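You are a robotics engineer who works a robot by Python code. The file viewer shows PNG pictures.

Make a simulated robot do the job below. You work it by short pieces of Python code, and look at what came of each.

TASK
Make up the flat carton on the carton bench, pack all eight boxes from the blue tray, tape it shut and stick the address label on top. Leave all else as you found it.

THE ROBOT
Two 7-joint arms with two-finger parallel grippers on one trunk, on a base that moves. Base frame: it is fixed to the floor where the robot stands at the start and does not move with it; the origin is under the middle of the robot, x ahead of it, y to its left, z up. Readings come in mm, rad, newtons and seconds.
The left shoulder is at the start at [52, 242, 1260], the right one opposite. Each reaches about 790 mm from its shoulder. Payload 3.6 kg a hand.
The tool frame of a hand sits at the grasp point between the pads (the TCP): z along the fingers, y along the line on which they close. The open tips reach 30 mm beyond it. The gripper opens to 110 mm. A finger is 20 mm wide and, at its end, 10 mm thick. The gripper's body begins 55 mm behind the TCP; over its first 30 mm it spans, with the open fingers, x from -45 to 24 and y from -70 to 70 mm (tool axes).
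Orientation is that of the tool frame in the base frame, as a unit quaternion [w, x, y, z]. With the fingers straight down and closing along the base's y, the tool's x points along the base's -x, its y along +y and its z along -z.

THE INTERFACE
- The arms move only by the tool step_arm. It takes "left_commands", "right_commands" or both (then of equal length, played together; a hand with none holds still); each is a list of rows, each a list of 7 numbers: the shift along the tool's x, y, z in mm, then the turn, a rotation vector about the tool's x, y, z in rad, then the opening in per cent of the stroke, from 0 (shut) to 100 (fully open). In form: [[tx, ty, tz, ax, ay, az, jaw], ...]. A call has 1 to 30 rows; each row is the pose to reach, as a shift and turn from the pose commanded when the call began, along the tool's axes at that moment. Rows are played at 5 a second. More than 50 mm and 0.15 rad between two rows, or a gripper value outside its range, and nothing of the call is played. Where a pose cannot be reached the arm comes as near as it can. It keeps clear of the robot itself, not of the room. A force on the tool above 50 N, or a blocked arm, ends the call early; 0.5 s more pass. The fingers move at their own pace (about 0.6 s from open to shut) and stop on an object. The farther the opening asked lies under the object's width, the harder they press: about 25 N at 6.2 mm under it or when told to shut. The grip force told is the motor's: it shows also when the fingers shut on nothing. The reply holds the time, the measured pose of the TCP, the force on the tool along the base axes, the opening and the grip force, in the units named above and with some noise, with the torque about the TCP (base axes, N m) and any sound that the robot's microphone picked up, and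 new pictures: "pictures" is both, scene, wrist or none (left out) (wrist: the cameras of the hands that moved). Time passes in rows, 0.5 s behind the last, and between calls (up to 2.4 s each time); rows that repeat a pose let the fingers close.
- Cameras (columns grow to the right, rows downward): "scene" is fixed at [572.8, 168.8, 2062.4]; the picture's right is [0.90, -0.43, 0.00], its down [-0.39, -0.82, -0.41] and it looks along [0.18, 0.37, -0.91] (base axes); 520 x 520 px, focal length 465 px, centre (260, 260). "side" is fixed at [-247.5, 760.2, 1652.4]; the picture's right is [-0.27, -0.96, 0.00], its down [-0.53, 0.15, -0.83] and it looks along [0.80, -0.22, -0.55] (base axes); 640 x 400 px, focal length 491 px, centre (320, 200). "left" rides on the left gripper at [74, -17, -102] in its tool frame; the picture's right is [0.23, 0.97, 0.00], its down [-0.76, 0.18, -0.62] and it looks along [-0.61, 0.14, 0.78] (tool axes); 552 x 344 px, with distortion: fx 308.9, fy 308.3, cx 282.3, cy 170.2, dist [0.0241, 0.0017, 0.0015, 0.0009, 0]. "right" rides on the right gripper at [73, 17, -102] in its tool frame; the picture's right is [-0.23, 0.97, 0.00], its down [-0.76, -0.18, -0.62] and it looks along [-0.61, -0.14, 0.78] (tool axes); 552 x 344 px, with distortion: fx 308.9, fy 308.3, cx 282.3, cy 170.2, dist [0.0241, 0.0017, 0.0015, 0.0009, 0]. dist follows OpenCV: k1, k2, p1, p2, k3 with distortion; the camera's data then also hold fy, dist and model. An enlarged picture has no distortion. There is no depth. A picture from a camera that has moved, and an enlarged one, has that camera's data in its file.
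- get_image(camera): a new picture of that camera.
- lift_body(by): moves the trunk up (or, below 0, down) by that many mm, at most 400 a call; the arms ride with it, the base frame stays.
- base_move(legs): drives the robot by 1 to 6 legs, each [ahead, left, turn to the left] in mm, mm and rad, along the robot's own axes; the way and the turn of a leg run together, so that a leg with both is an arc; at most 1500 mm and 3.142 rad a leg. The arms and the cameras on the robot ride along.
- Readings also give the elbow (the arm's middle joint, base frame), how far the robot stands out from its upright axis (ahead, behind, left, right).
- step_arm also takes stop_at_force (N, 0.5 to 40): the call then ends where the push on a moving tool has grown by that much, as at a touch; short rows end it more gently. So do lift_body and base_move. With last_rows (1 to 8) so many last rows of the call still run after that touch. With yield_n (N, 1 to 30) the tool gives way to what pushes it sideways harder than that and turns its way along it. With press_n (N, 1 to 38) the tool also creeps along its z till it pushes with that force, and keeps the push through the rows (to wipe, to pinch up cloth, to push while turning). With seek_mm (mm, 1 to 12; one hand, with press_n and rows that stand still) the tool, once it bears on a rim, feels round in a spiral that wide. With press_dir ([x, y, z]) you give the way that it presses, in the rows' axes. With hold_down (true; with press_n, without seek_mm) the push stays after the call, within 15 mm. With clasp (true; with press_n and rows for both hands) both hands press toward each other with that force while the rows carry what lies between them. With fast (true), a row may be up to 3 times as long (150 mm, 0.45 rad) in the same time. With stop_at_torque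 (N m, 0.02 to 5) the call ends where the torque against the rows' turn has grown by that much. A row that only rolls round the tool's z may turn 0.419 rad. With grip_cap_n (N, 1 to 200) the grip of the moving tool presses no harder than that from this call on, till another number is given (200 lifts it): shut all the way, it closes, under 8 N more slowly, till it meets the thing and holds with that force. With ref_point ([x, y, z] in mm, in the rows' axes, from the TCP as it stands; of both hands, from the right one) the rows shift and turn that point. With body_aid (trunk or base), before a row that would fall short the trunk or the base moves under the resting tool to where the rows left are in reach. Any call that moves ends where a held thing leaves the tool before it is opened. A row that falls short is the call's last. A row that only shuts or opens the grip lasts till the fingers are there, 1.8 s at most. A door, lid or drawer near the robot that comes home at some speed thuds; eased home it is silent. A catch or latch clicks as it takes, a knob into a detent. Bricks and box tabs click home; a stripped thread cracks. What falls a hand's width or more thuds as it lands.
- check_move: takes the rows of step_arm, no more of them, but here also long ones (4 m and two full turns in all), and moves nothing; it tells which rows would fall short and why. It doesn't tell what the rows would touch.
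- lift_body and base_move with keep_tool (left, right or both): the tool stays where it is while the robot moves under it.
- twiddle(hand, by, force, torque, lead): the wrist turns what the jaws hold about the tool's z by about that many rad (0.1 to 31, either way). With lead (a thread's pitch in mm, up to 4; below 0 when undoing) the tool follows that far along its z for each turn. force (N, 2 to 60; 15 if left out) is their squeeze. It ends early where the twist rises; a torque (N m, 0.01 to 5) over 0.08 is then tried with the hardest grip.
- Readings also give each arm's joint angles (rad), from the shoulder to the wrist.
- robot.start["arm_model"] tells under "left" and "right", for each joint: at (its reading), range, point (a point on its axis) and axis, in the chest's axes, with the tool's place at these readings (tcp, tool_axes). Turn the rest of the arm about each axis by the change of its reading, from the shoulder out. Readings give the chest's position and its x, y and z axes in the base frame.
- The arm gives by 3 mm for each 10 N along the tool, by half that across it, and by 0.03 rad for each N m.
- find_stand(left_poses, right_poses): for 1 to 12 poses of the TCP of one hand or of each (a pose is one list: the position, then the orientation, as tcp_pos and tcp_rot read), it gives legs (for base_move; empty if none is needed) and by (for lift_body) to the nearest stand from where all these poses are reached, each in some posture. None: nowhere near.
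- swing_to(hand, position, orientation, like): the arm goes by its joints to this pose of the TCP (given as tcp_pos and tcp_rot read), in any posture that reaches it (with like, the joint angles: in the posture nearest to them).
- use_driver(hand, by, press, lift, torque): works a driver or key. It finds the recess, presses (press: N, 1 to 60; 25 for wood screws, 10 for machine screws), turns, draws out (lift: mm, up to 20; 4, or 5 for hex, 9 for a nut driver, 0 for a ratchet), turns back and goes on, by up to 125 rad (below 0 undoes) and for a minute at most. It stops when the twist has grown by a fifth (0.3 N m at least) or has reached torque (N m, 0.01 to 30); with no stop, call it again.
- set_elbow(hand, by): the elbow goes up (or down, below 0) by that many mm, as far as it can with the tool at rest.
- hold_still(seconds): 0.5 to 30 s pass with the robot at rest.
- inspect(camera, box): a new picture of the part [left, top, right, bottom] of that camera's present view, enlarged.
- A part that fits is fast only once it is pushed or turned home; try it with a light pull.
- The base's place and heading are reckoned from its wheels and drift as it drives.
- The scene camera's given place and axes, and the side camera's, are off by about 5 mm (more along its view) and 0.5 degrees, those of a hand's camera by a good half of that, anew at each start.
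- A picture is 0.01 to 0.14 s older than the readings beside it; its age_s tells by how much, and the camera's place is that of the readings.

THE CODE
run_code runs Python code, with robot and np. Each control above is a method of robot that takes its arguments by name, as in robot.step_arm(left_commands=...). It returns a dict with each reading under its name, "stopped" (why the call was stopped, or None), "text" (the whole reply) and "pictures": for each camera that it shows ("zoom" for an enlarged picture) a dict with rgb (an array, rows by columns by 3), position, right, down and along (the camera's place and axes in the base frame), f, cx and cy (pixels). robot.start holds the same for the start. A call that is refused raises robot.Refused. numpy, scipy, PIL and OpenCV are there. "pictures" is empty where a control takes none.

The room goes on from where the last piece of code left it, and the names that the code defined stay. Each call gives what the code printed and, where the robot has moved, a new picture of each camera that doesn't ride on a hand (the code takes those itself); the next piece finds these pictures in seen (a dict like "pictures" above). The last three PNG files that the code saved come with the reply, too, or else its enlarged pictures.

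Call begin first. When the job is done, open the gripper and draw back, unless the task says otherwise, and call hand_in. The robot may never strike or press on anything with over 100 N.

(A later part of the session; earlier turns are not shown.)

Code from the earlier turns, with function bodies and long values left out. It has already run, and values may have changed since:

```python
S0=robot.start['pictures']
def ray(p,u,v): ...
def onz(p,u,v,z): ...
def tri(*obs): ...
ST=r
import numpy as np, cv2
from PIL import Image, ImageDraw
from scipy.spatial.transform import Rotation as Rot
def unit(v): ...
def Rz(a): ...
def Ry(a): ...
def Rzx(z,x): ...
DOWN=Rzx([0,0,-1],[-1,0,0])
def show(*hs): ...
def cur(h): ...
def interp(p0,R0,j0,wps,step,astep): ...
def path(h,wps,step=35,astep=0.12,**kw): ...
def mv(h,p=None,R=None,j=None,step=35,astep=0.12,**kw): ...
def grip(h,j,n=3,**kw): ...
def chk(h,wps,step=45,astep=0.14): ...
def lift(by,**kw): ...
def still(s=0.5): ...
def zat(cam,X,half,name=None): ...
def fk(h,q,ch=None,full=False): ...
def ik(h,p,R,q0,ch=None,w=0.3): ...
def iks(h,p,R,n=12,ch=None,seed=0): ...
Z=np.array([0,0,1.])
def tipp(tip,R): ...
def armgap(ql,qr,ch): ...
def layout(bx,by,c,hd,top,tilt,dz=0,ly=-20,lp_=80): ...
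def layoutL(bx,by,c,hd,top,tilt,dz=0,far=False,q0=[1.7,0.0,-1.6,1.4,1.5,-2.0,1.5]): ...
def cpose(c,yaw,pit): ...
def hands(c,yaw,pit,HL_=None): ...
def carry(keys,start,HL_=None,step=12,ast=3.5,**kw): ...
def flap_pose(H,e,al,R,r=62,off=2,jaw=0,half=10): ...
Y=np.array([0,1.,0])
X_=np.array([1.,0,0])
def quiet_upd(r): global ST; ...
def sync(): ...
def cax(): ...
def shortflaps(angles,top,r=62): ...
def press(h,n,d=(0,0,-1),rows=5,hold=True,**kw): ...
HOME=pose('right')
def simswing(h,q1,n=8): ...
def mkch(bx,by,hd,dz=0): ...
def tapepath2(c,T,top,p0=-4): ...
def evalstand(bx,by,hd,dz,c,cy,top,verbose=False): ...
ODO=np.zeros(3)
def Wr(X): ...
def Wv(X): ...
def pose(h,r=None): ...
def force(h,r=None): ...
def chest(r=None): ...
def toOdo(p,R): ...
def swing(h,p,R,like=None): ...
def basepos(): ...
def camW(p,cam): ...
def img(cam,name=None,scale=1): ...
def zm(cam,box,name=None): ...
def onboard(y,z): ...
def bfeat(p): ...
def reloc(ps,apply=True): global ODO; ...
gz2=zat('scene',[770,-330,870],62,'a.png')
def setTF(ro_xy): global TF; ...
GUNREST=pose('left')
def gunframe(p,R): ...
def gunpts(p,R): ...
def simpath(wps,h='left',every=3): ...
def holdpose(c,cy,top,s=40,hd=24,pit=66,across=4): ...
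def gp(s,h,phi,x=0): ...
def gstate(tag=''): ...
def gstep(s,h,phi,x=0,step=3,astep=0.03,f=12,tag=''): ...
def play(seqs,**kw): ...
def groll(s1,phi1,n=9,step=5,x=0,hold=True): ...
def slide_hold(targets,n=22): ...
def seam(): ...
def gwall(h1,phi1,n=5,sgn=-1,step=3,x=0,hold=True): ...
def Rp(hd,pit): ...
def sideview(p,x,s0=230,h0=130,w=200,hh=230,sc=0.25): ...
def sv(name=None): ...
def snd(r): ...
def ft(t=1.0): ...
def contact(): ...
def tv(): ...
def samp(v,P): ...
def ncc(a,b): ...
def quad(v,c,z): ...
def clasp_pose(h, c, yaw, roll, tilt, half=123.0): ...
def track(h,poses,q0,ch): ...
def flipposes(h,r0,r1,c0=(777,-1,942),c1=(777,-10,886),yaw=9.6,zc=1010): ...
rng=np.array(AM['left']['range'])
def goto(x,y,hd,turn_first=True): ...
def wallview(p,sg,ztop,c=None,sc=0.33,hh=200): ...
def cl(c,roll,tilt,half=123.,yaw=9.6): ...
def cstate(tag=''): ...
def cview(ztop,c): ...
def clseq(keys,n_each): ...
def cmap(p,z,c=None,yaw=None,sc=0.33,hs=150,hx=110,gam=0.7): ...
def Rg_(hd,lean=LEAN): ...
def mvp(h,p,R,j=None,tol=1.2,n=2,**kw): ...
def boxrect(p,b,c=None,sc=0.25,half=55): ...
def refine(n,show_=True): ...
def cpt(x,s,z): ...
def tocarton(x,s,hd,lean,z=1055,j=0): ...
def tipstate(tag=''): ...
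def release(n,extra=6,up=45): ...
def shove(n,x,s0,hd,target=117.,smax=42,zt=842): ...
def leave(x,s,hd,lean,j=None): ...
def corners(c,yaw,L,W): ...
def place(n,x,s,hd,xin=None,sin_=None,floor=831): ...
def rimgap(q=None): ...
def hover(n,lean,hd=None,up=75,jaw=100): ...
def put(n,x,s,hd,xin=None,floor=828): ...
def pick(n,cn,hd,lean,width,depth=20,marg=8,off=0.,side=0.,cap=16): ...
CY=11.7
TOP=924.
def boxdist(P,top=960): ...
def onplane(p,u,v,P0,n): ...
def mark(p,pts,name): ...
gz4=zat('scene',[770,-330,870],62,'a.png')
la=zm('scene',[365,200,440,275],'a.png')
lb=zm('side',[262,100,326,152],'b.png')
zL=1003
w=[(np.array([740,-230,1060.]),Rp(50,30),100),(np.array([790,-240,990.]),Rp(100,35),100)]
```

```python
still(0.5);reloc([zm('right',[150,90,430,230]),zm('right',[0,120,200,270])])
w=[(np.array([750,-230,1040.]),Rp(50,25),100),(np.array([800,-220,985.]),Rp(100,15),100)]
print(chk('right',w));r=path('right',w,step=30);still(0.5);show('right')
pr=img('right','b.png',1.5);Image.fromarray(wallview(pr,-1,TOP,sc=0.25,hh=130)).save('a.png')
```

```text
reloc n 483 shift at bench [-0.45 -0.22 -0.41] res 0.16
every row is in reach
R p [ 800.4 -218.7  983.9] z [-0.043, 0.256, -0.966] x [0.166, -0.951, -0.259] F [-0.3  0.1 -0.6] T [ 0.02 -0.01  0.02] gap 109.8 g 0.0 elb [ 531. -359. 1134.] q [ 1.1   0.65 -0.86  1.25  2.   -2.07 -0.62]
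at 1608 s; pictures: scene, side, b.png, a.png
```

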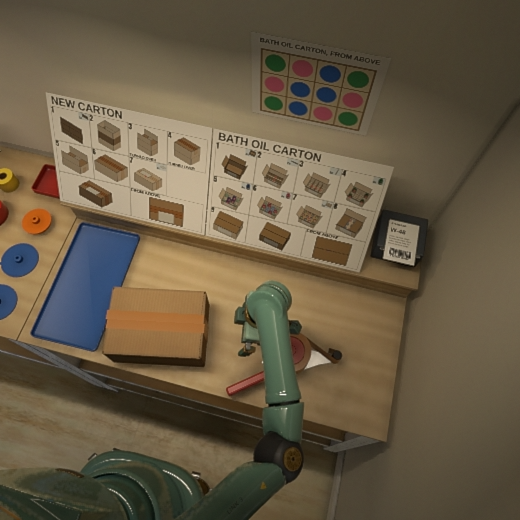

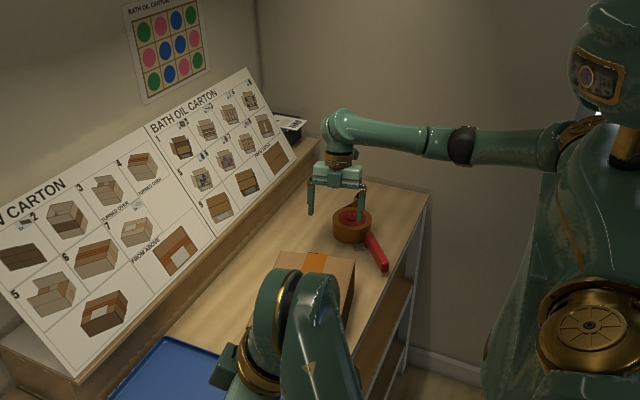

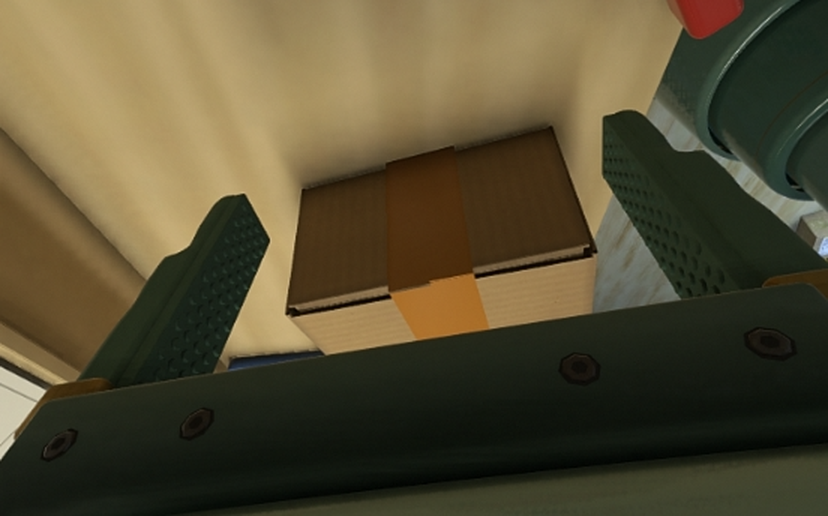

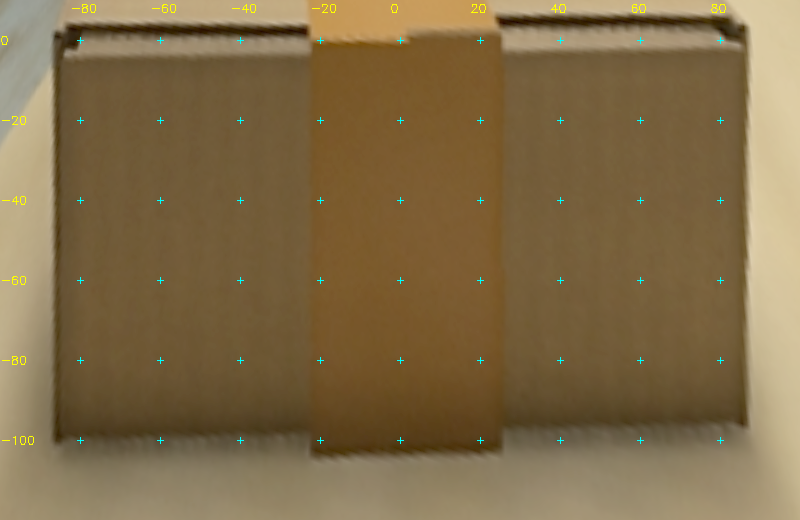

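```python
dg=onz(gz4,481,235,875)-onz(gz2,482,231,875);pg=np.r_[GUNREST[0][:2]+dg[:2],854];print(pg)
RL=GUNREST[1]
w=[(np.array([760,-230,1030.]),Rp(40,25),60),(np.array([710,-240,1010.]),Rp(-15,35),50),(pg-RL[:,2]*100+Z*25,RL,45),(pg-RL[:,2]*50,RL,45)]
t=chk('right',w+[(pg,RL,45)]);print(t)
if 'short' not in t:
    path('right',w[:3],step=30);mvp('right',w[3][0],RL,45,step=15);show('right')
    r=mvp('right',pg,RL,45,step=6,stop_at_force=5,n=1)
    if not r['stopped']:
        grip('right',0,6);still(0.5)
    show('right')
gz5=zat('scene',[770,-330,870],62,'a.png');img('right','b.png',1.5);
```

```text
[ 712.8  -273.43  854.  ]
every row is in reach
R p [ 693.  -248.4  891.4] z [0.406, -0.496, -0.767] x [-0.481, 0.598, -0.641] F [-0.1  0.3  0.6] T [ 0.01 -0.02 -0.02] gap 49.6 g 0.0 elb [ 434. -387. 1059.] q [ 0.62  0.77 -1.03  1.96  0.93 -2.19  2.58]
R p [ 711.8 -273.1  854.1] z [0.401, -0.496, -0.77] x [-0.484, 0.599, -0.638] F [-0.5  0.1  1.3] T [-0.11 -0.22 -0.02] gap 21.8 g 24.4 elb [ 438. -390. 1063.] q [ 0.66  0.79 -1.11  1.8   0.81 -1.93  2.46]
at 1620 s; pictures: scene, side, a.png, b.png
```

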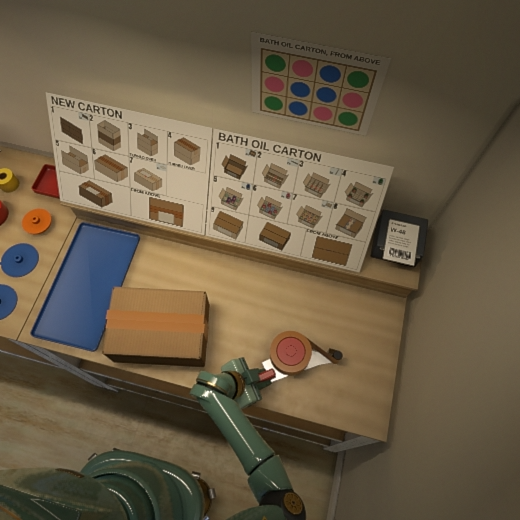

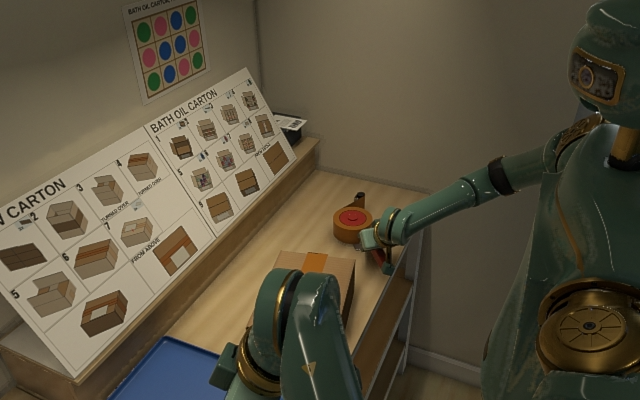

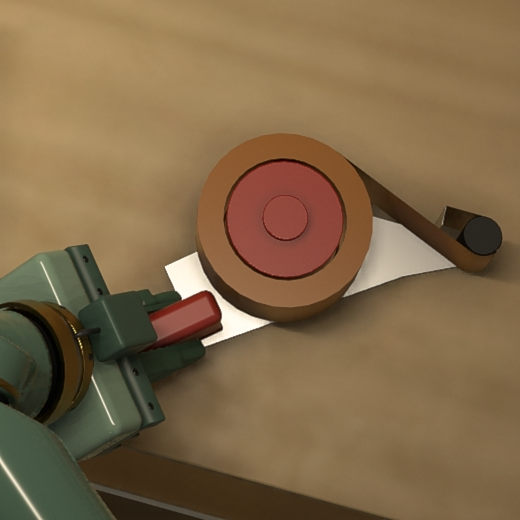

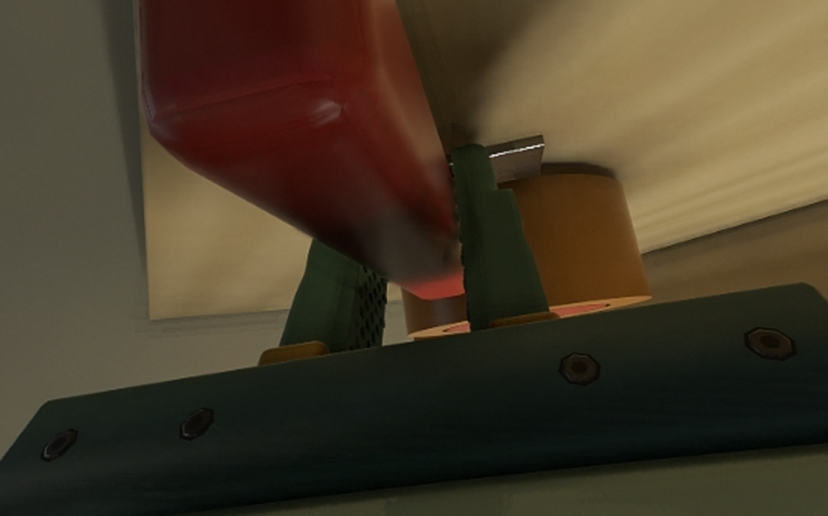

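```python
RGh=Rz(-1.3)@Ry(-41)@DOWN;ph_=HOME[0].copy()
w=[(pg+Z*38,RL,0),(np.array([735,-370,895.]),Rp(-22,41),0),(np.array([765,-485,892.]),RGh,0),(ph_+Z*25,RGh,0)]
t=chk('right',w+[(ph_,RGh,0)]);print(t)
q=np.array(ST['right_joint angles'])
for p_,R_,j in w: q,e=ik('right',p_,R_,q);print(round(e),fk('right',q,None,True)[2][3].round())
if 'short' not in t:
    sync();path('right',w[:1],step=6);path('right',w[1:3],step=20,astep=0.07);show('right')
    mvp('right',w[3][0],RGh,0,step=10,stop_at_force=5);show('right')
    r=mv('right',ph_-Z*5,RGh,0,step=2,stop_at_force=3.5);still(0.6);show('right')
zat('scene',[870,-520,860],55,'a.png');
```

```text
every row is in reach
0 [ 443. -391. 1072.]
0 [ 390. -462. 1149.]
0 [ 383. -470. 1166.]
0 [ 406. -452. 1138.]
R p [ 764.2 -484.7  891.8] z [0.651, -0.03, -0.758] x [-0.758, 0.017, -0.652] F [ 0.7  0.1 -4.4] T [-0.07  0.39  0.02] gap 21.8 g 25.1 elb [ 385. -479. 1182.] q [ 0.88  1.28 -1.3   1.37  1.31 -0.42  0.42]
R p [ 784.  -531.7  879.6] z [0.657, -0.014, -0.753] x [-0.753, 0.015, -0.657] F [ 1.  -0.3 -3.6] T [-0.12  0.39  0.02] gap 21.8 g 24.6 elb [ 410. -465. 1160.] q [ 0.88  1.16 -1.24  1.04  1.89 -0.44 -0.25]
STOPPED stopped in row 15 (right hand): the force on the tool changed by as much as was asked; the
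R p [ 785.1 -531.5  853.4] z [0.657, -0.013, -0.754] x [-0.754, 0.013, -0.657] F [-0.8 -0.3 -3.3] T [-0.03  0.36 -0.02] gap 21.8 g 24.6 elb [ 419. -450. 1139.] q [ 0.82  1.09 -1.18  0.93  1.97 -0.43 -0.39]
at 1633 s; pictures: scene, side, a.png
```

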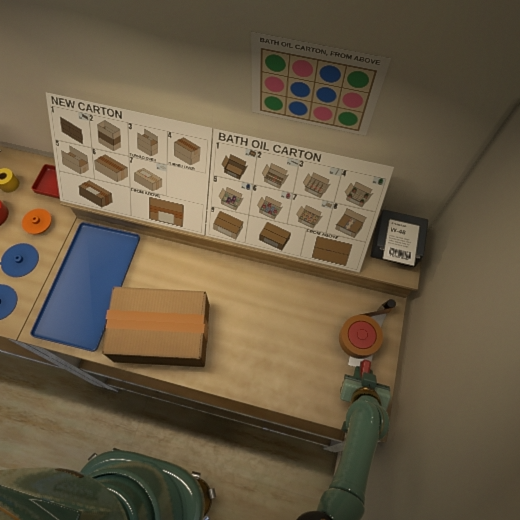

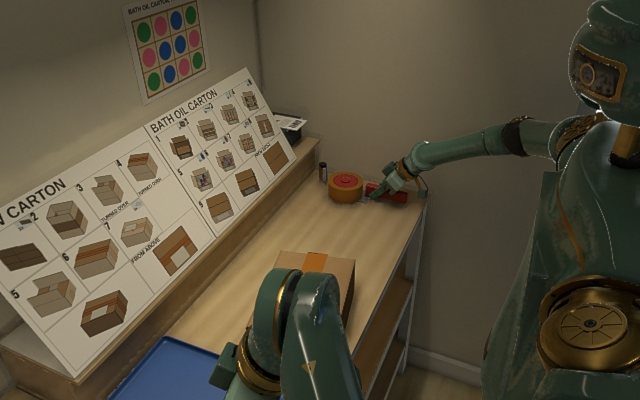

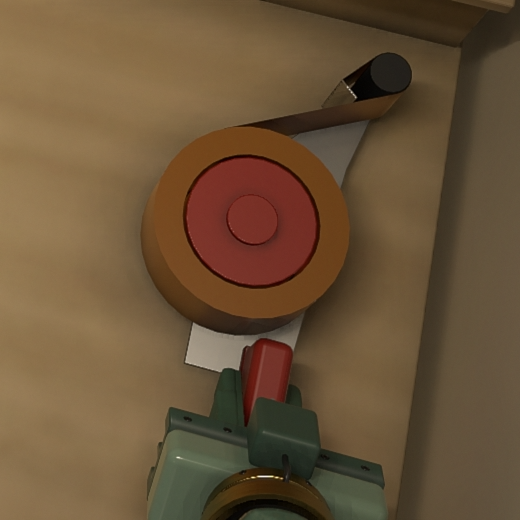

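```python
p,R=cur('right');R2=Rz(-1.3)@Ry(-39.8)@DOWN
r=mv('right',p-Z*1,R2,0,step=1,astep=0.008,stop_at_force=5);still(0.6);show('right')
grip('right',48,5);p,R=cur('right')
r=path('right',[(p-R[:,2]*45+Z*10,R,48),(p-R[:,2]*60+[-10,10,90],R,48)],step=15,stop_at_force=6)
r=path('right',[(np.array([700,-350,1040.]),Rp(0,40),100)],step=30);show('right')
now=img('scene');st0=S0['scene'] if 'rgb' in S0['scene'] else robot.start['pictures']['scene']
Image.fromarray(np.hstack([cv2.resize(st0['rgb'][180:460,0:440],None,fx=1.7,fy=1.7),cv2.resize(now['rgb'][180:460,0:440],None,fx=1.7,fy=1.7)])).save('a.png')
```

```text
R p [ 784.6 -529.4  853.6] z [0.646, -0.02, -0.763] x [-0.763, 0.025, -0.646] F [ 0.2 -0.1  2.4] T [ 0.03  0.21 -0.02] gap 21.8 g 24.8 elb [ 421. -448. 1141.] q [ 0.84  1.08 -1.2   0.93  1.94 -0.44 -0.34]
R p [ 699.5 -347.4 1040. ] z [0.645, -0.004, -0.764] x [-0.764, 0.007, -0.645] F [ 0.   0.3 -0.6] T [-0.01  0.01  0.02] gap 109.6 g 0.1 elb [ 332. -500. 1246.] q [ 0.97  1.54 -1.13  2.18  1.14 -1.    1.17]
at 1645 s; pictures: scene, side, a.png
```

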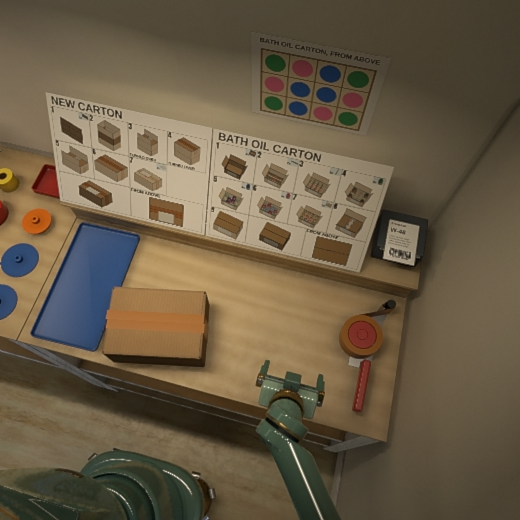

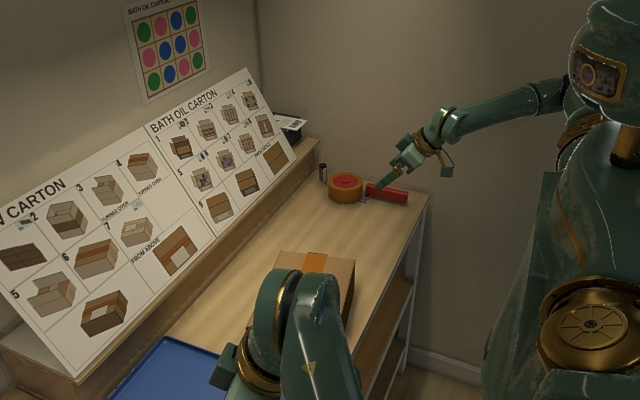

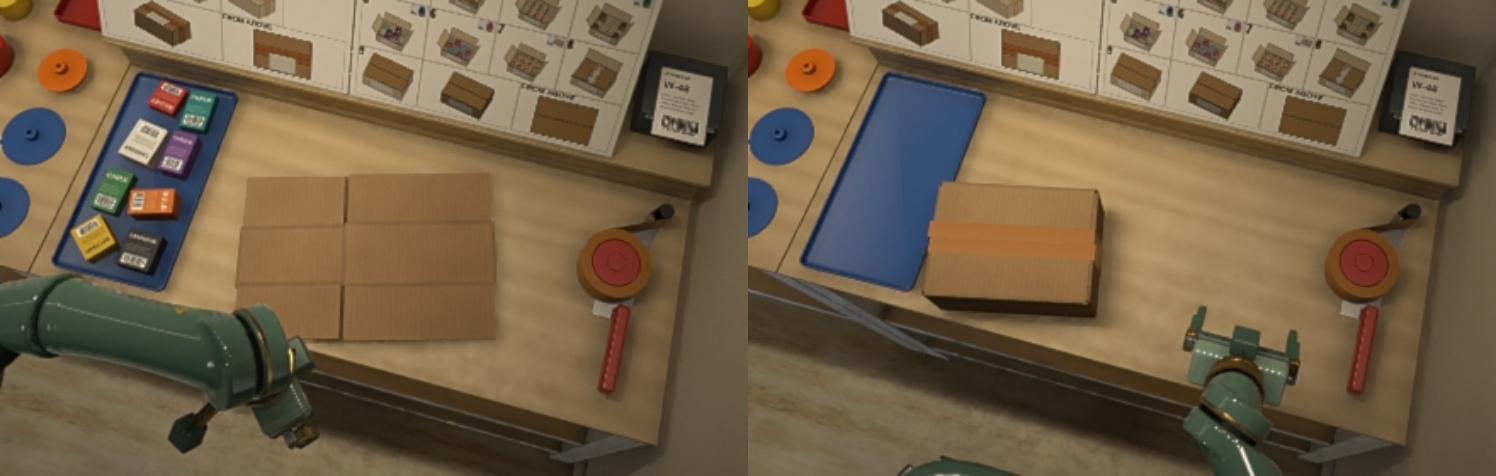

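```python
def Rlab(hd,side,pitch=0):
    z=Rz(hd)@X_;x=Rz(hd+90*side)@X_;R=np.c_[x,np.cross(z,x),z]
    return Rot.from_rotvec(Rz(hd)@Y*np.radians(pitch)).as_matrix()@R
DL=-40
tipP=np.array([1061.5,-524,1015.]);print(Rlab(DL,1).round(2))
def labplace(side,dz=12):
    Lr=Rz(CY+90);c=cpt(-44,0,TOP+dz)
    return tipp(c+Lr@(tipP-np.array([1105,-542.3,1015])),Rlab(CY+90+DL,side)),Rlab(CY+90+DL,side)
for bx,by,hd,dz in [(330,30,0,-20),(340,20,10,-60),(320,0,0,-60)]:
    ch=mkch(bx,by,hd,dz)
    for side in (1,-1):
        R=Rlab(DL,side);S=iks('right',tipp(tipP,R),R,n=16,ch=ch);print((bx,by,hd,dz),'side',side,len(S))
        seen_=[]
        for s_ in S:
            q=np.array(s_[0] if isinstance(s_,tuple) else s_)
            key=(np.sign(q[5]),np.sign(q[2]))
            if key in seen_: continue
            seen_.append(key)
            P=[(tipp(tipP-X_*100+Z*30,R),R),(np.array([850,-350,1050.]),Rlab(0,side)),(np.array([740,-180,1020.]),Rlab(40,side)),labplace(side,60),labplace(side)]
            seq=[(p_,R_) for p_,R_,j in interp(tipp(tipP,R),R,0,[(p_,R_,0) for p_,R_ in P],40,0.15)]
            T_=track('right',seq,q,ch);Qs=np.array([t[0] for t in T_]);E=np.array([t[2] for t in T_])
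            print('   ',q.round(1),'->',Qs[-1].round(1),'err %.0f'%max(t[1] for t in T_),'margin %.2f'%np.minimum(Qs-rng[:,0],rng[:,1]-Qs).min(),'elb ymin',E[:,1].min().round(),'z',E[:,2].min().round())
```

```text
[[ 0.64  0.    0.77]
 [ 0.77  0.   -0.64]
 [ 0.    1.    0.  ]]
(330, 30, 0, -20) side 1 13
    [0.9 0.1 0.5 0.7 1.1 0.3 0.1] -> [ 0.1  0.8 -0.7  2.   2.8 -0.4 -0.5] err 0 margin 0.03 elb ymin -459.0 z 964.0
    [ 1.   0.5 -0.7  0.7  2.   0.8  0.1] -> [ 0.6  1.  -1.4  2.   0.7  0.5  1.4] err 0 margin 0.28 elb ymin -508.0 z 1069.0
    [ 1.1  0.6 -1.   0.7 -0.5 -0.9 -2.6] -> [ 0.7  1.  -1.5  2.  -2.1 -0.5 -1.6] err 0 margin 0.28 elb ymin -512.0 z 1081.0
    [ 0.9  0.2  0.2  0.7 -1.5 -0.4 -3. ] -> [-0.1  0.6 -0.4  2.1 -1.6  0.6 -3. ] err 30 margin 0.03 elb ymin -488.0 z 969.0
(330, 30, 0, -20) side -1 15
    [ 1.3  0.6 -1.8  0.7 -0.  -1.   0.9] -> [ 1.2  0.9 -2.1  2.  -1.6 -0.8  1.4] err 0 margin 0.28 elb ymin -513.0 z 1126.0
    [ 1.3 -0.   1.6  0.7  1.9 -0.4  1.7] -> [ 1.5 -0.4  2.5  1.7  0.5 -2.8  3. ] err 94 margin 0.03 elb ymin -195.0 z 1119.0
    [ 1.1 -0.   1.2  0.7 -0.9  0.2 -1.8] -> [ 0.4  0.9 -1.1  2.   0.4  0.4 -1.4] err 0 margin 0.28 elb ymin -474.0 z 939.0
(340, 20, 10, -60) side 1 16
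    [ 0.6  0.6  0.1  1.2 -0.6 -0.8  3. ] -> [-0.3  0.9 -0.4  2.2 -0.4  0.2  2.4] err 0 margin 0.06 elb ymin -473.0 z 950.0
    [ 0.6  0.4  0.2  1.2  2.1  0.7 -0.7] -> [-0.3  0.9 -0.4  2.2  2.8 -0.3 -0.5] err 0 margin 0.03 elb ymin -472.0 z 940.0
    [ 0.7  1.  -0.7  1.2  2.3  1.1 -0.2] -> [ 0.3  1.2 -1.1  2.2  1.   0.5  1. ] err 0 margin 0.06 elb ymin -514.0 z 1065.0
    [ 0.8  1.  -0.9  1.2 -0.2 -1.2 -2.6] -> [ 0.4  1.2 -1.2  2.2 -1.8 -0.5 -1.9] err 0 margin 0.06 elb ymin -515.0 z 1069.0
(340, 20, 10, -60) side -1 16
    [ 1.2  1.1 -1.5  1.2  0.  -1.3  0.8] -> [ 0.8  1.2 -1.7  2.2 -1.6 -0.7  1.2] err 0 margin 0.06 elb ymin -519.0 z 1096.0
    [ 0.6  0.5  0.1  1.2 -0.6 -0.7 -0.2] -> [-0.3  0.9 -0.4  2.2 -0.4  0.2 -0.8] err 0 margin 0.06 elb ymin -473.0 z 947.0
    [ 0.7  0.9 -0.5  1.2  2.3  1.1  2.9] -> [-0.3  0.8 -0.3  2.2  2.5 -0.3  2.9] err 0 margin 0.03 elb ymin -502.0 z 984.0
    [0.9 0.  1.  1.2 2.8 0.2 1.1] -> [-0.3  0.9 -0.4  2.2  2.8 -0.3  2.6] err 0 margin 0.03 elb ymin -472.0 z 907.0
(320, 0, 0, -60) side 1 16
    [ 0.9  0.2  0.2  0.9 -1.2 -0.5  3. ] -> [ 0.4  0.9 -1.   2.1  0.1  0.2  2.1] err 0 margin 0.18 elb ymin -490.0 z 923.0
    [ 1.   0.   0.6  0.9  1.4  0.3 -0.4] -> [ 0.3  0.8 -0.9  2.1  2.8 -0.2 -0.5] err 0 margin 0.03 elb ymin -499.0 z 919.0
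    [ 1.2  0.6 -1.2  0.9  2.4  1.1 -0. ] -> [ 0.9  1.  -1.6  2.1  1.2  0.4  1. ] err 0 margin 0.18 elb ymin -540.0 z 1052.0
    [ 1.1  0.6 -1.   0.9 -0.4 -1.  -2.7] -> [ 0.7  1.  -1.4  2.1 -1.9 -0.4 -1.9] err 0 margin 0.18 elb ymin -538.0 z 1038.0
(320, 0, 0, -60) side -1 16
    [ 1.4  0.7 -1.7  0.9  0.  -1.1  0.8] -> [ 1.2  0.9 -2.   2.1 -1.5 -0.7  1.2] err 0 margin 0.18 elb ymin -540.0 z 1089.0
    [ 1.   0.5 -0.6  0.9  2.1  0.9  2.9] -> [ 0.2  0.8 -0.8  2.1  2.5 -0.2  2.9] err 0 margin 0.03 elb ymin -522.0 z 973.0
    [ 1.4 -0.2  1.7  0.9  1.7 -0.4  1.8] -> [ 1.6 -0.4  2.5  1.8  0.4 -2.8  3. ] err 115 margin 0.03 elb ymin -184.0 z 1115.0
    [ 1.2 -0.1  1.3  0.9 -1.   0.2 -1.7] -> [-0.   0.5 -0.4  2.1  1.9 -0.6 -2.7] err 0 margin 0.18 elb ymin -419.0 z 895.0
at 1645 s; pictures: none, as the robot has not moved
```

```python
goto(330,30,0);lift(-25);show()
still(0.5);reloc([zm('right',[200,100,480,260])])
RLb=Rlab(DL,-1);pre=tipp(tipP-RLb[:,2]*110,RLb)
w=[(np.array([850,-380,1040.]),Rzx(unit([0.85,-0.3,-0.4]),[-0.5,-0.6,-0.6]),35),(pre,RLb,35)]
t=chk('right',w+[(tipp(tipP,RLb),RLb,35)]);print(t)
q=np.array(ST['right_joint angles'])
for p_,R_,j in interp(*cur('right'),35,w+[(tipp(tipP,RLb),RLb,35)],60,0.3):
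    q,e=ik('right',p_,R_,q);print(round(e),q.round(1),fk('right',q,None,True)[2][3].round())
```

```text
(array([329.2,  29.6]), np.float64(-0.09)) None
L p [ 726.8  409.9 1133.8] z [0.402, 0.104, -0.91] x [-0.888, -0.196, -0.415] F [-0.4 -0.6  0.1] T [ 0.01 -0.02 -0.01] gap 109.9 g 0.1 elb [ 444.  575. 1227.] q [ 1.13  1.46 -0.73  2.32  2.01 -1.99  1.67]
R p [ 780.4 -376.2 1014.7] z [0.643, 0.002, -0.766] x [-0.766, 0.003, -0.643] F [ 0.   0.4 -0.2] T [0.05 0.   0.01] gap 109.6 g 0.1 elb [ 414. -530. 1228.] q [ 0.97  1.56 -1.14  2.2   1.12 -0.98  1.18]
reloc n 99 shift at bench [-4.18  2.08  0.03] res 0.32
every row is in reach
0 [ 1.   1.5 -1.1  2.2  0.9 -1.1  1.2] [ 435. -517. 1209.]
0 [ 1.   1.4 -1.2  2.2  0.7 -1.3  1.2] [ 454. -512. 1192.]
0 [ 1.   1.3 -1.2  2.1  0.4 -1.3  1.1] [ 470. -505. 1176.]
0 [ 1.   1.2 -1.2  2.   0.3 -1.5  1. ] [ 504. -486. 1151.]
0 [ 1.   1.  -1.3  1.7  0.2 -1.5  0.9] [ 535. -463. 1132.]
0 [ 1.1  0.9 -1.4  1.4  0.  -1.5  0.8] [ 567. -435. 1117.]
0 [ 1.2  0.8 -1.4  1.2 -0.1 -1.3  0.8] [ 591. -416. 1123.]
0 [ 1.2  0.7 -1.5  0.7 -0.2 -1.   0.8] [ 626. -377. 1127.]
at 1649 s; pictures: scene, side, 1505_zoom.png
```

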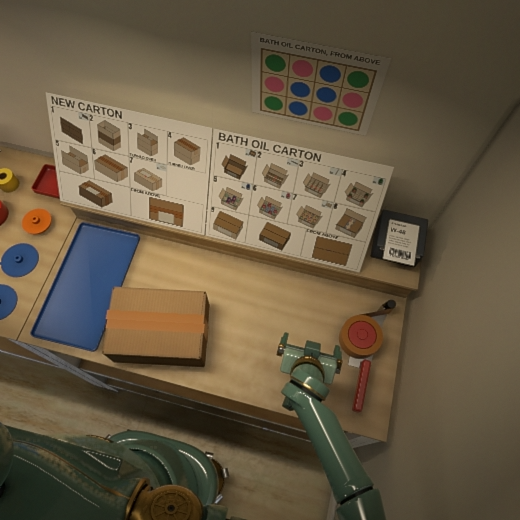

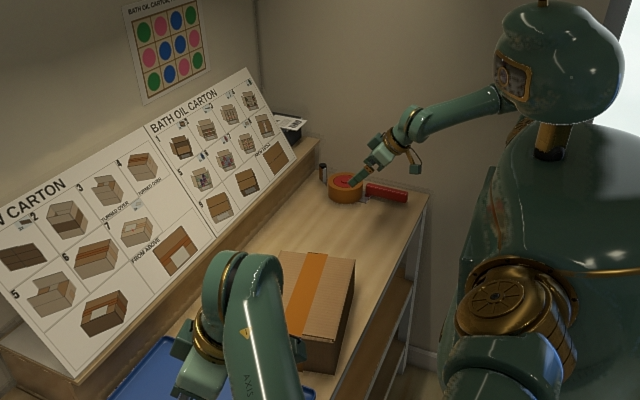

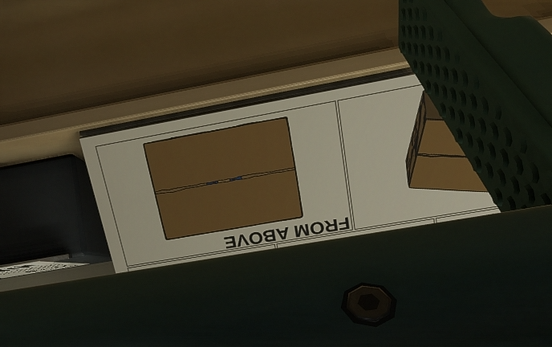

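```python
w=[(np.array([850,-380,1040.]),Rzx(unit([0.85,-0.3,-0.4]),[-0.5,-0.6,-0.6]),30),(pre,RLb,30)]
r=path('right',w,step=25,astep=0.1)
r=mvp('right',tipp(tipP-RLb[:,2]*45,RLb),RLb,30,step=10,stop_at_force=4);still(0.6);show('right')
la2=zat('scene',np.array([1060,-520,1015.]),35);lb2=zat('side',np.array([1050,-520,1015.]),36,'b.png');pr=img('right','c.png',2)
p,R=pose('right');tp=p+R[:,2]*30
mark(la2,[tp+Z*26+R[:,0]*k for k in(-10,10)]+[np.array([1048,-504.1,1015]),np.array([1048,-580.4,1015])],'a.png')
```

```text
R p [1004.8 -475.3 1014.3] z [0.766, -0.643, 0.003] x [-0.643, -0.766, 0.005] F [ 0.7  0.1 -1.4] T [-0.02 -0.01 -0.03] gap 32.3 g 0.1 elb [ 598. -418. 1119.] q [ 1.15  0.78 -1.41  1.08 -0.11 -1.23  0.76]
at 1657 s; pictures: scene, side, b.png, c.png, a.png
```

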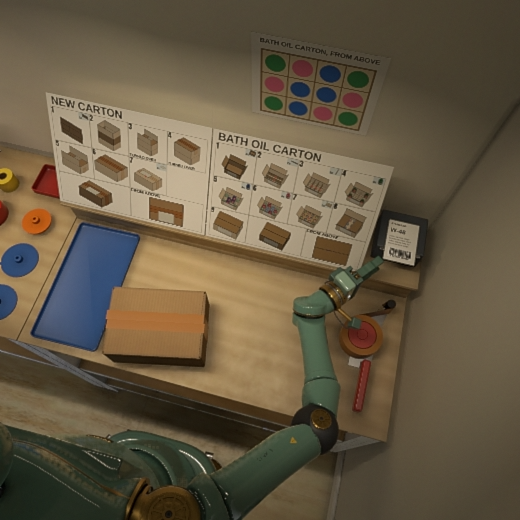

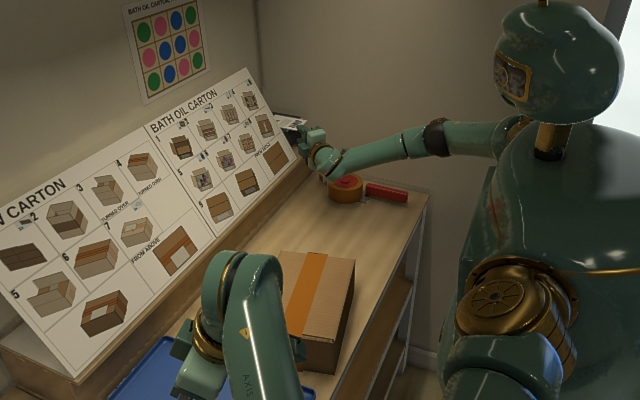

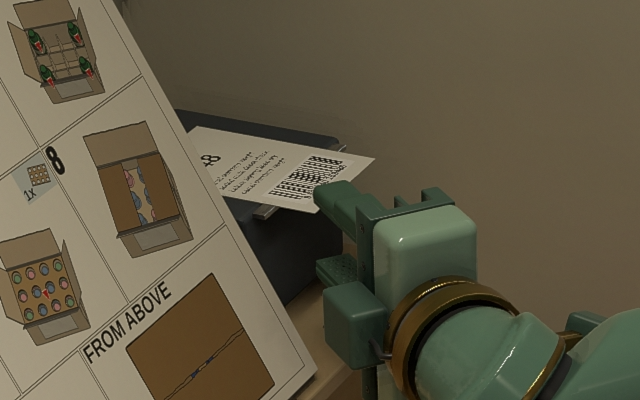

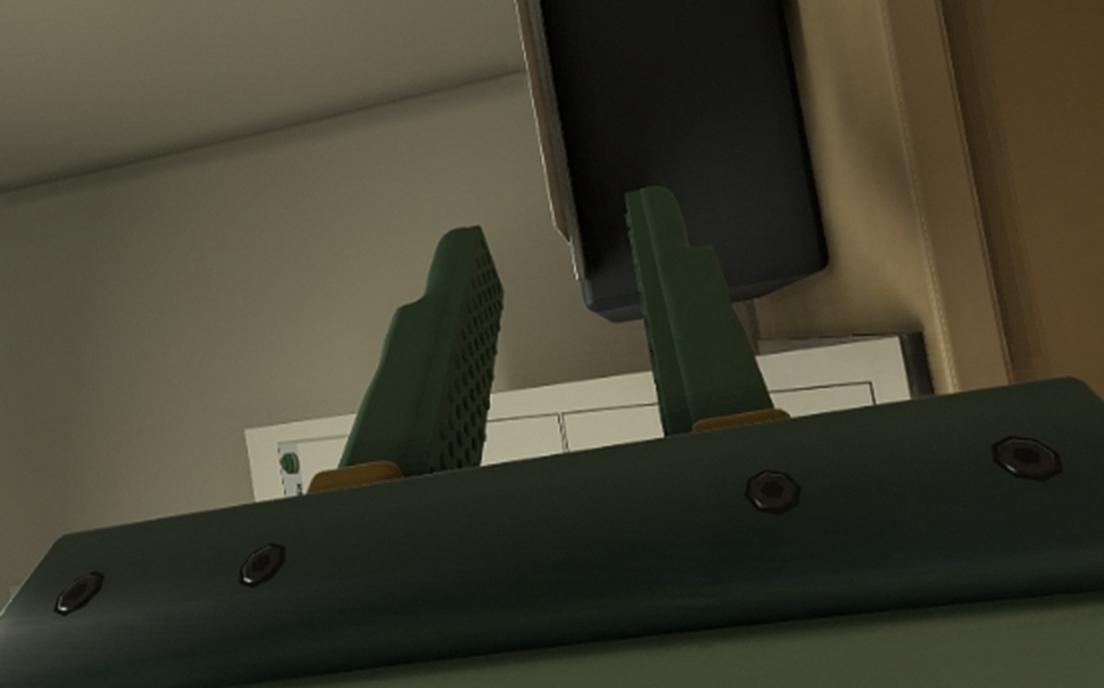

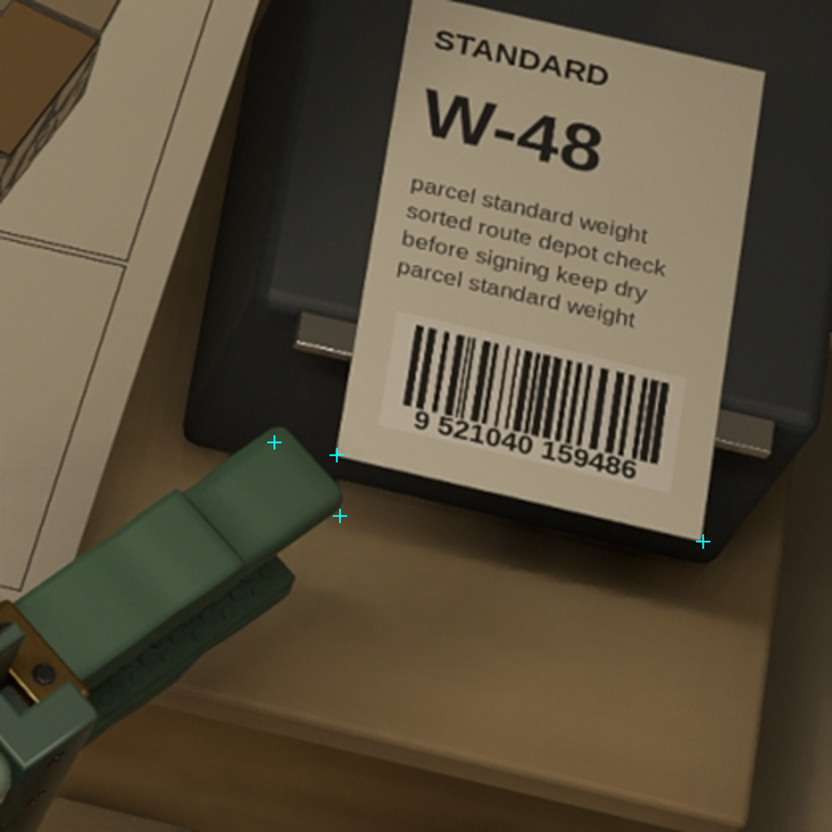

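```python
ODO=ODO+np.array([4.,0,0]);sync()
def rayplane(p,u,v,P0,n):
    o,d=ray(p,u,v);return o+d*((np.array(P0)-o)@n)/(d@n)
pr=img('right');zr=zm('right',[230,40,350,160],'c.png')
print('corner',rayplane(pr,556/2,228/2,[1048,0,0],X_).round(1),'edge',rayplane(pr,517/2,2/2,[1048,0,0],X_).round(1),'bar',rayplane(pr,577/2,278/2,[1071.5,0,0],X_).round(1))
r=mvp('right',tipp(tipP-RLb[:,2]*14,RLb),RLb,22,step=4,stop_at_force=3);still(0.6);show('right')
la2=zat('scene',np.array([1060,-520,1015.]),35);pr=img('right','b.png',2)
p,R=pose('right');tp=p+R[:,2]*30
mark(la2,[tp+Z*20+R[:,0]*k for k in(-10,10)],'a.png')
```

```text
corner [1048.  -502.2 1015.6] edge [1048.  -564.2 1015.6] bar [1071.5 -491.2 1014.7]
R p [1028.2 -496.4 1015.9] z [0.766, -0.643, -0.004] x [-0.643, -0.766, -0.0] F [ 0.6 -0.1  1. ] T [ 0.02  0.01 -0.01] gap 24.2 g 0.0 elb [ 612. -402. 1126.] q [ 1.19  0.72 -1.43  0.9  -0.16 -1.09  0.75]
at 1660 s; pictures: scene, side, c.png, b.png, a.png
```

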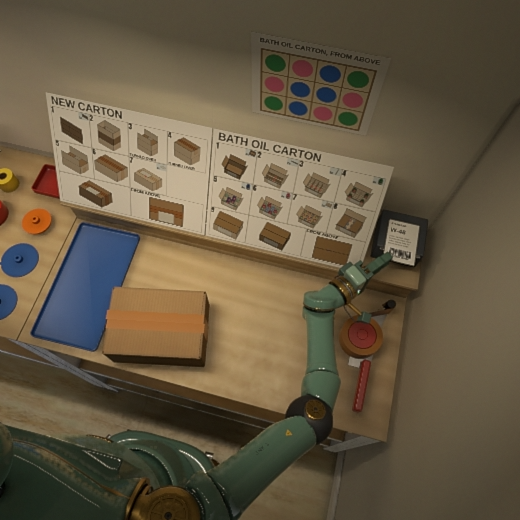

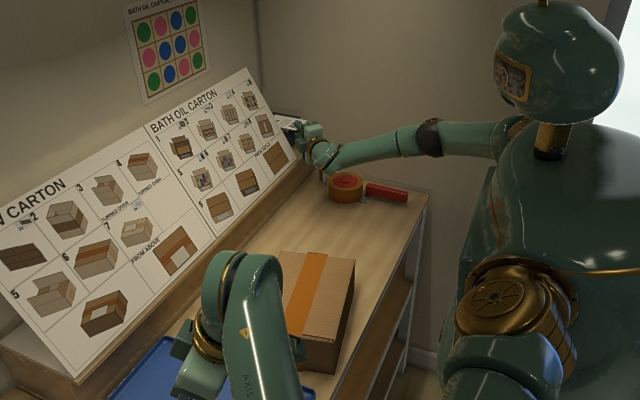

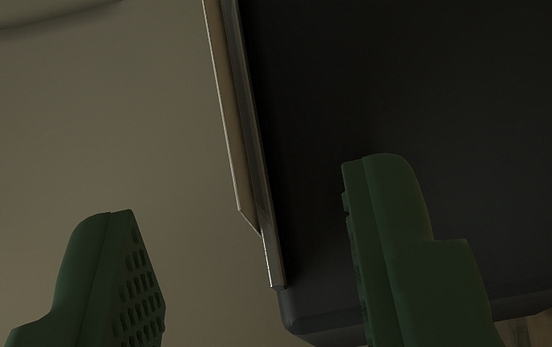

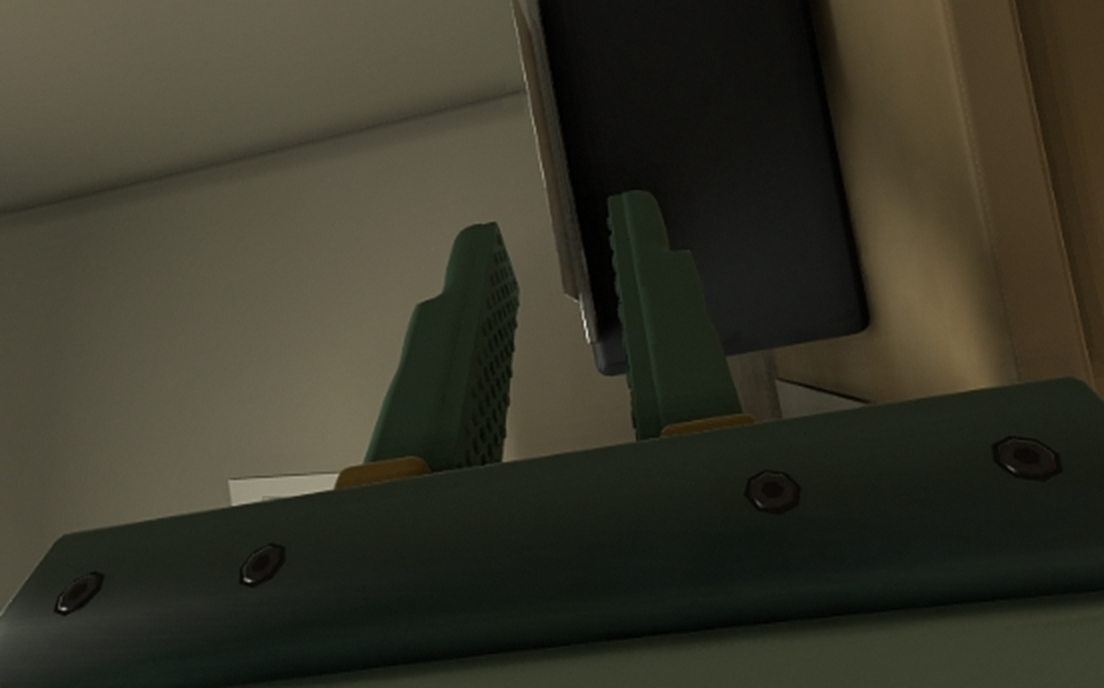

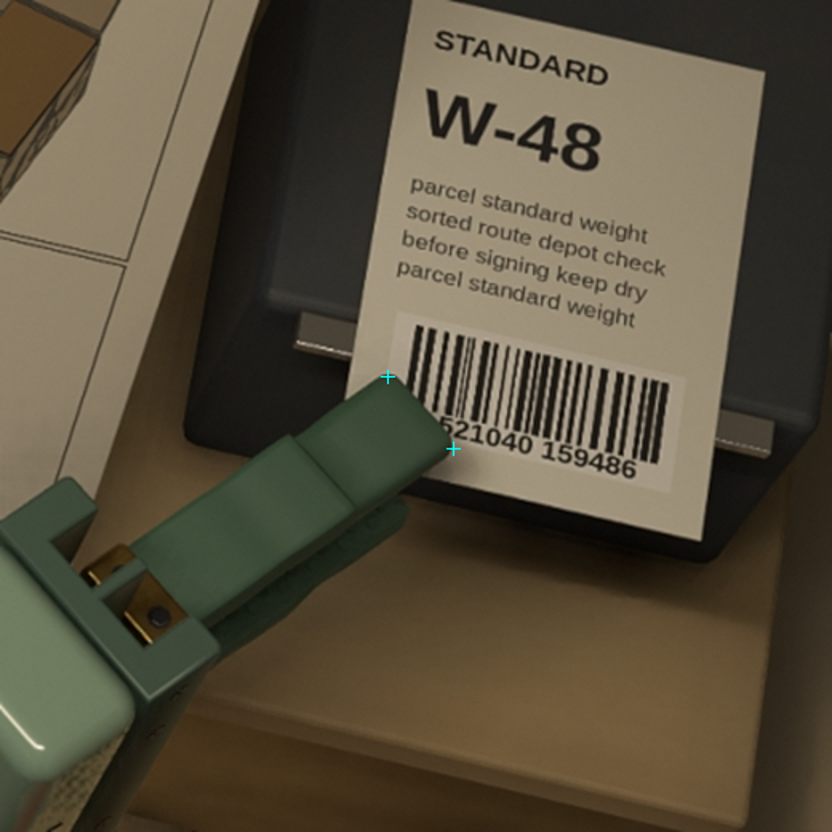

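```python
tipP[2]=1015.5
r=mvp('right',tipp(tipP,RLb),RLb,22,step=3,stop_at_force=3,tol=0.8);still(0.5);show('right')
for j in (12,6,0):
    r=grip('right',j,n=3);print(j,ST['right_finger_gap'],ST['right_gripper_force'],force('right').round(1))
still(1);show('right');LG=pose('right')
la2=zat('scene',np.array([1090,-530,1015.]),40,'a.png');pr=img('right','b.png',2)
```

```text
R p [1038.4 -503.2 1014.7] z [0.765, -0.644, 0.002] x [-0.644, -0.765, -0.007] F [-1.1 -0.7 -1. ] T [0.01 0.01 0.03] gap 24.2 g 0.2 elb [ 620. -388. 1123.] q [ 1.21  0.68 -1.44  0.78 -0.2  -1.02  0.77]
12 13.6 0.0 [-0.1  0.2  0.1]
6 7.0 0.1 [-0.1  0.1  0.2]
0 0.0 22.7 [ 0.5 -0.1  3.1]
R p [1038.7 -503.3 1015.1] z [0.765, -0.644, 0.001] x [-0.644, -0.765, -0.003] F [ 0.6 -1.   3.3] T [-0.05  0.05  0.02] gap 0.0 g 23.3 elb [ 620. -391. 1124.] q [ 1.21  0.68 -1.44  0.78 -0.21 -1.01  0.77]
at 1667 s; pictures: scene, side, a.png, b.png
```

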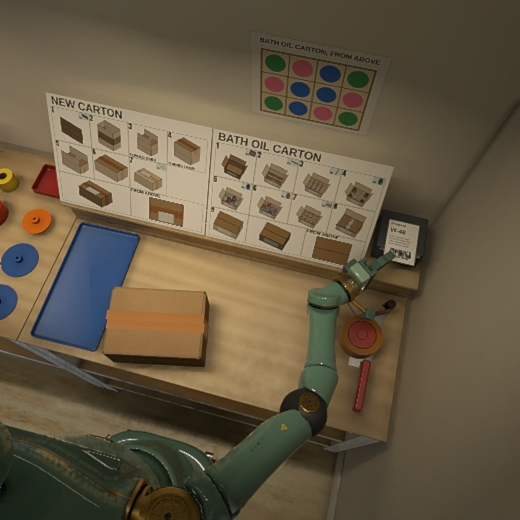

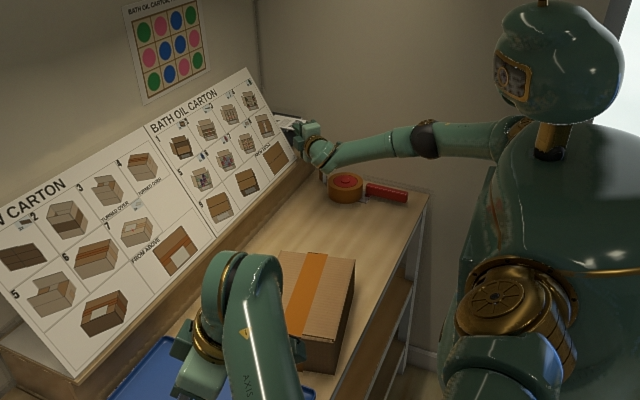

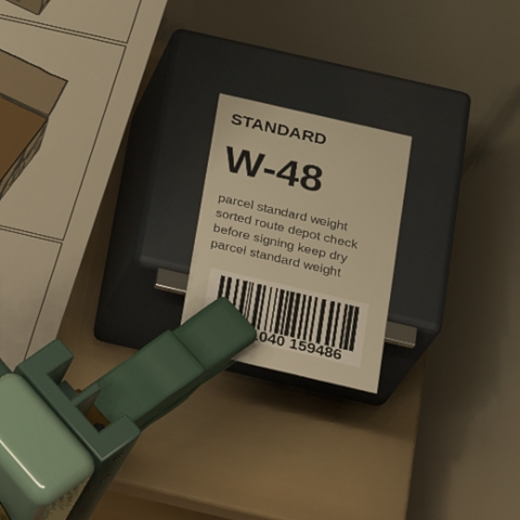

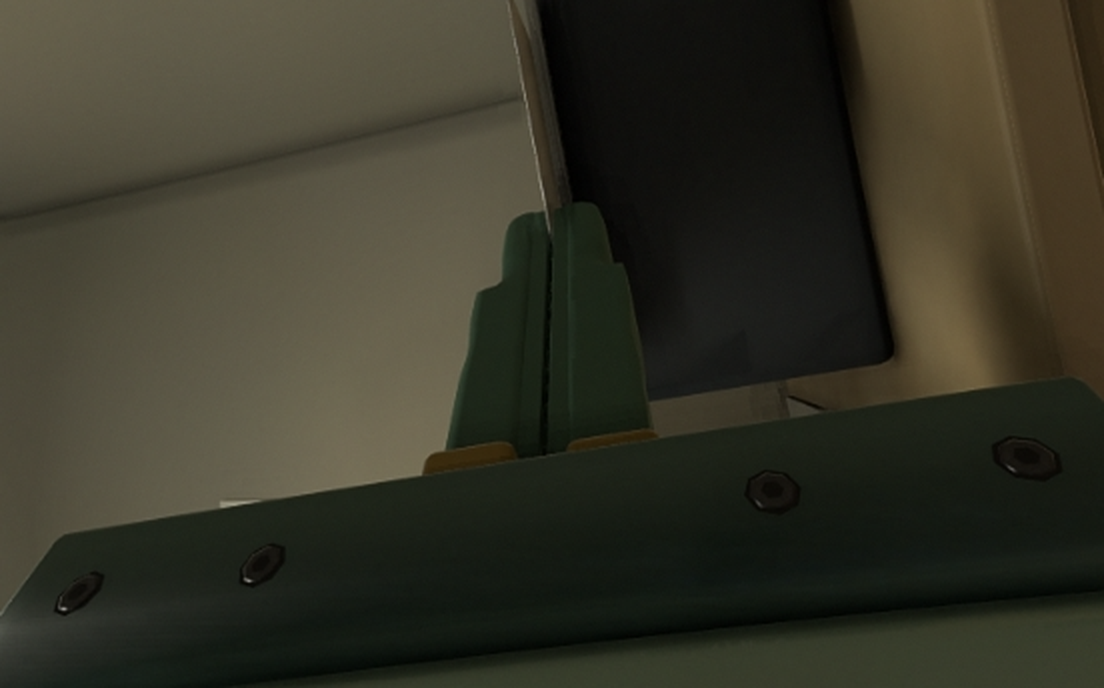

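```python
p0,R0=cur('right')
for d in ((0,1),(-1,2.5),(-2.5,4),(-4.5,6),(-8,9),(-14,14)):
    r=mv('right',p0+[d[0],0,d[1]],R0,0,step=1.5,stop_at_force=9);still(0.5)
    print(d,(pose('right')[0]-LG[0]).round(1),force('right').round(1),Wv(ST['right_torque']).round(2),ST['right_finger_gap'])
    if r['stopped'] or np.linalg.norm(force('right'))>10: break
la2=zat('scene',np.array([1090,-530,1015.]),40,'a.png');pr=img('right','b.png',2);zat('side',np.array([1050,-520,1015.]),36,'c.png');
```

```text
(0, 1) [-0.7 -1.1  0.4] [-0.2 -0.6  0.1] [ 0.01 -0.03 -0.01] 0.0
(-1, 2.5) [-1.3 -0.5  1.6] [ 0.4 -0.2  0.1] [-0.04 -0.   -0.02] 0.0
(-2.5, 4) [-3.1 -1.6  3. ] [-0.7 -0.2 -0.1] [ 0.    0.   -0.03] 0.0
(-4.5, 6) [-5.2 -0.6  6.3] [-0.  -0.3 -0.2] [-0.03  0.    0.01] 0.0
(-8, 9) [-8.3 -0.1  8.5] [-0.5  0.3  0.3] [ 0.02 -0.01  0.02] 0.0
(-14, 14) [-14.6  -2.1  12.9] [ 0.5  0.2 -0.2] [ 0.    0.03 -0.01] 0.0
at 1676 s; pictures: scene, side, a.png, b.png, c.png
```

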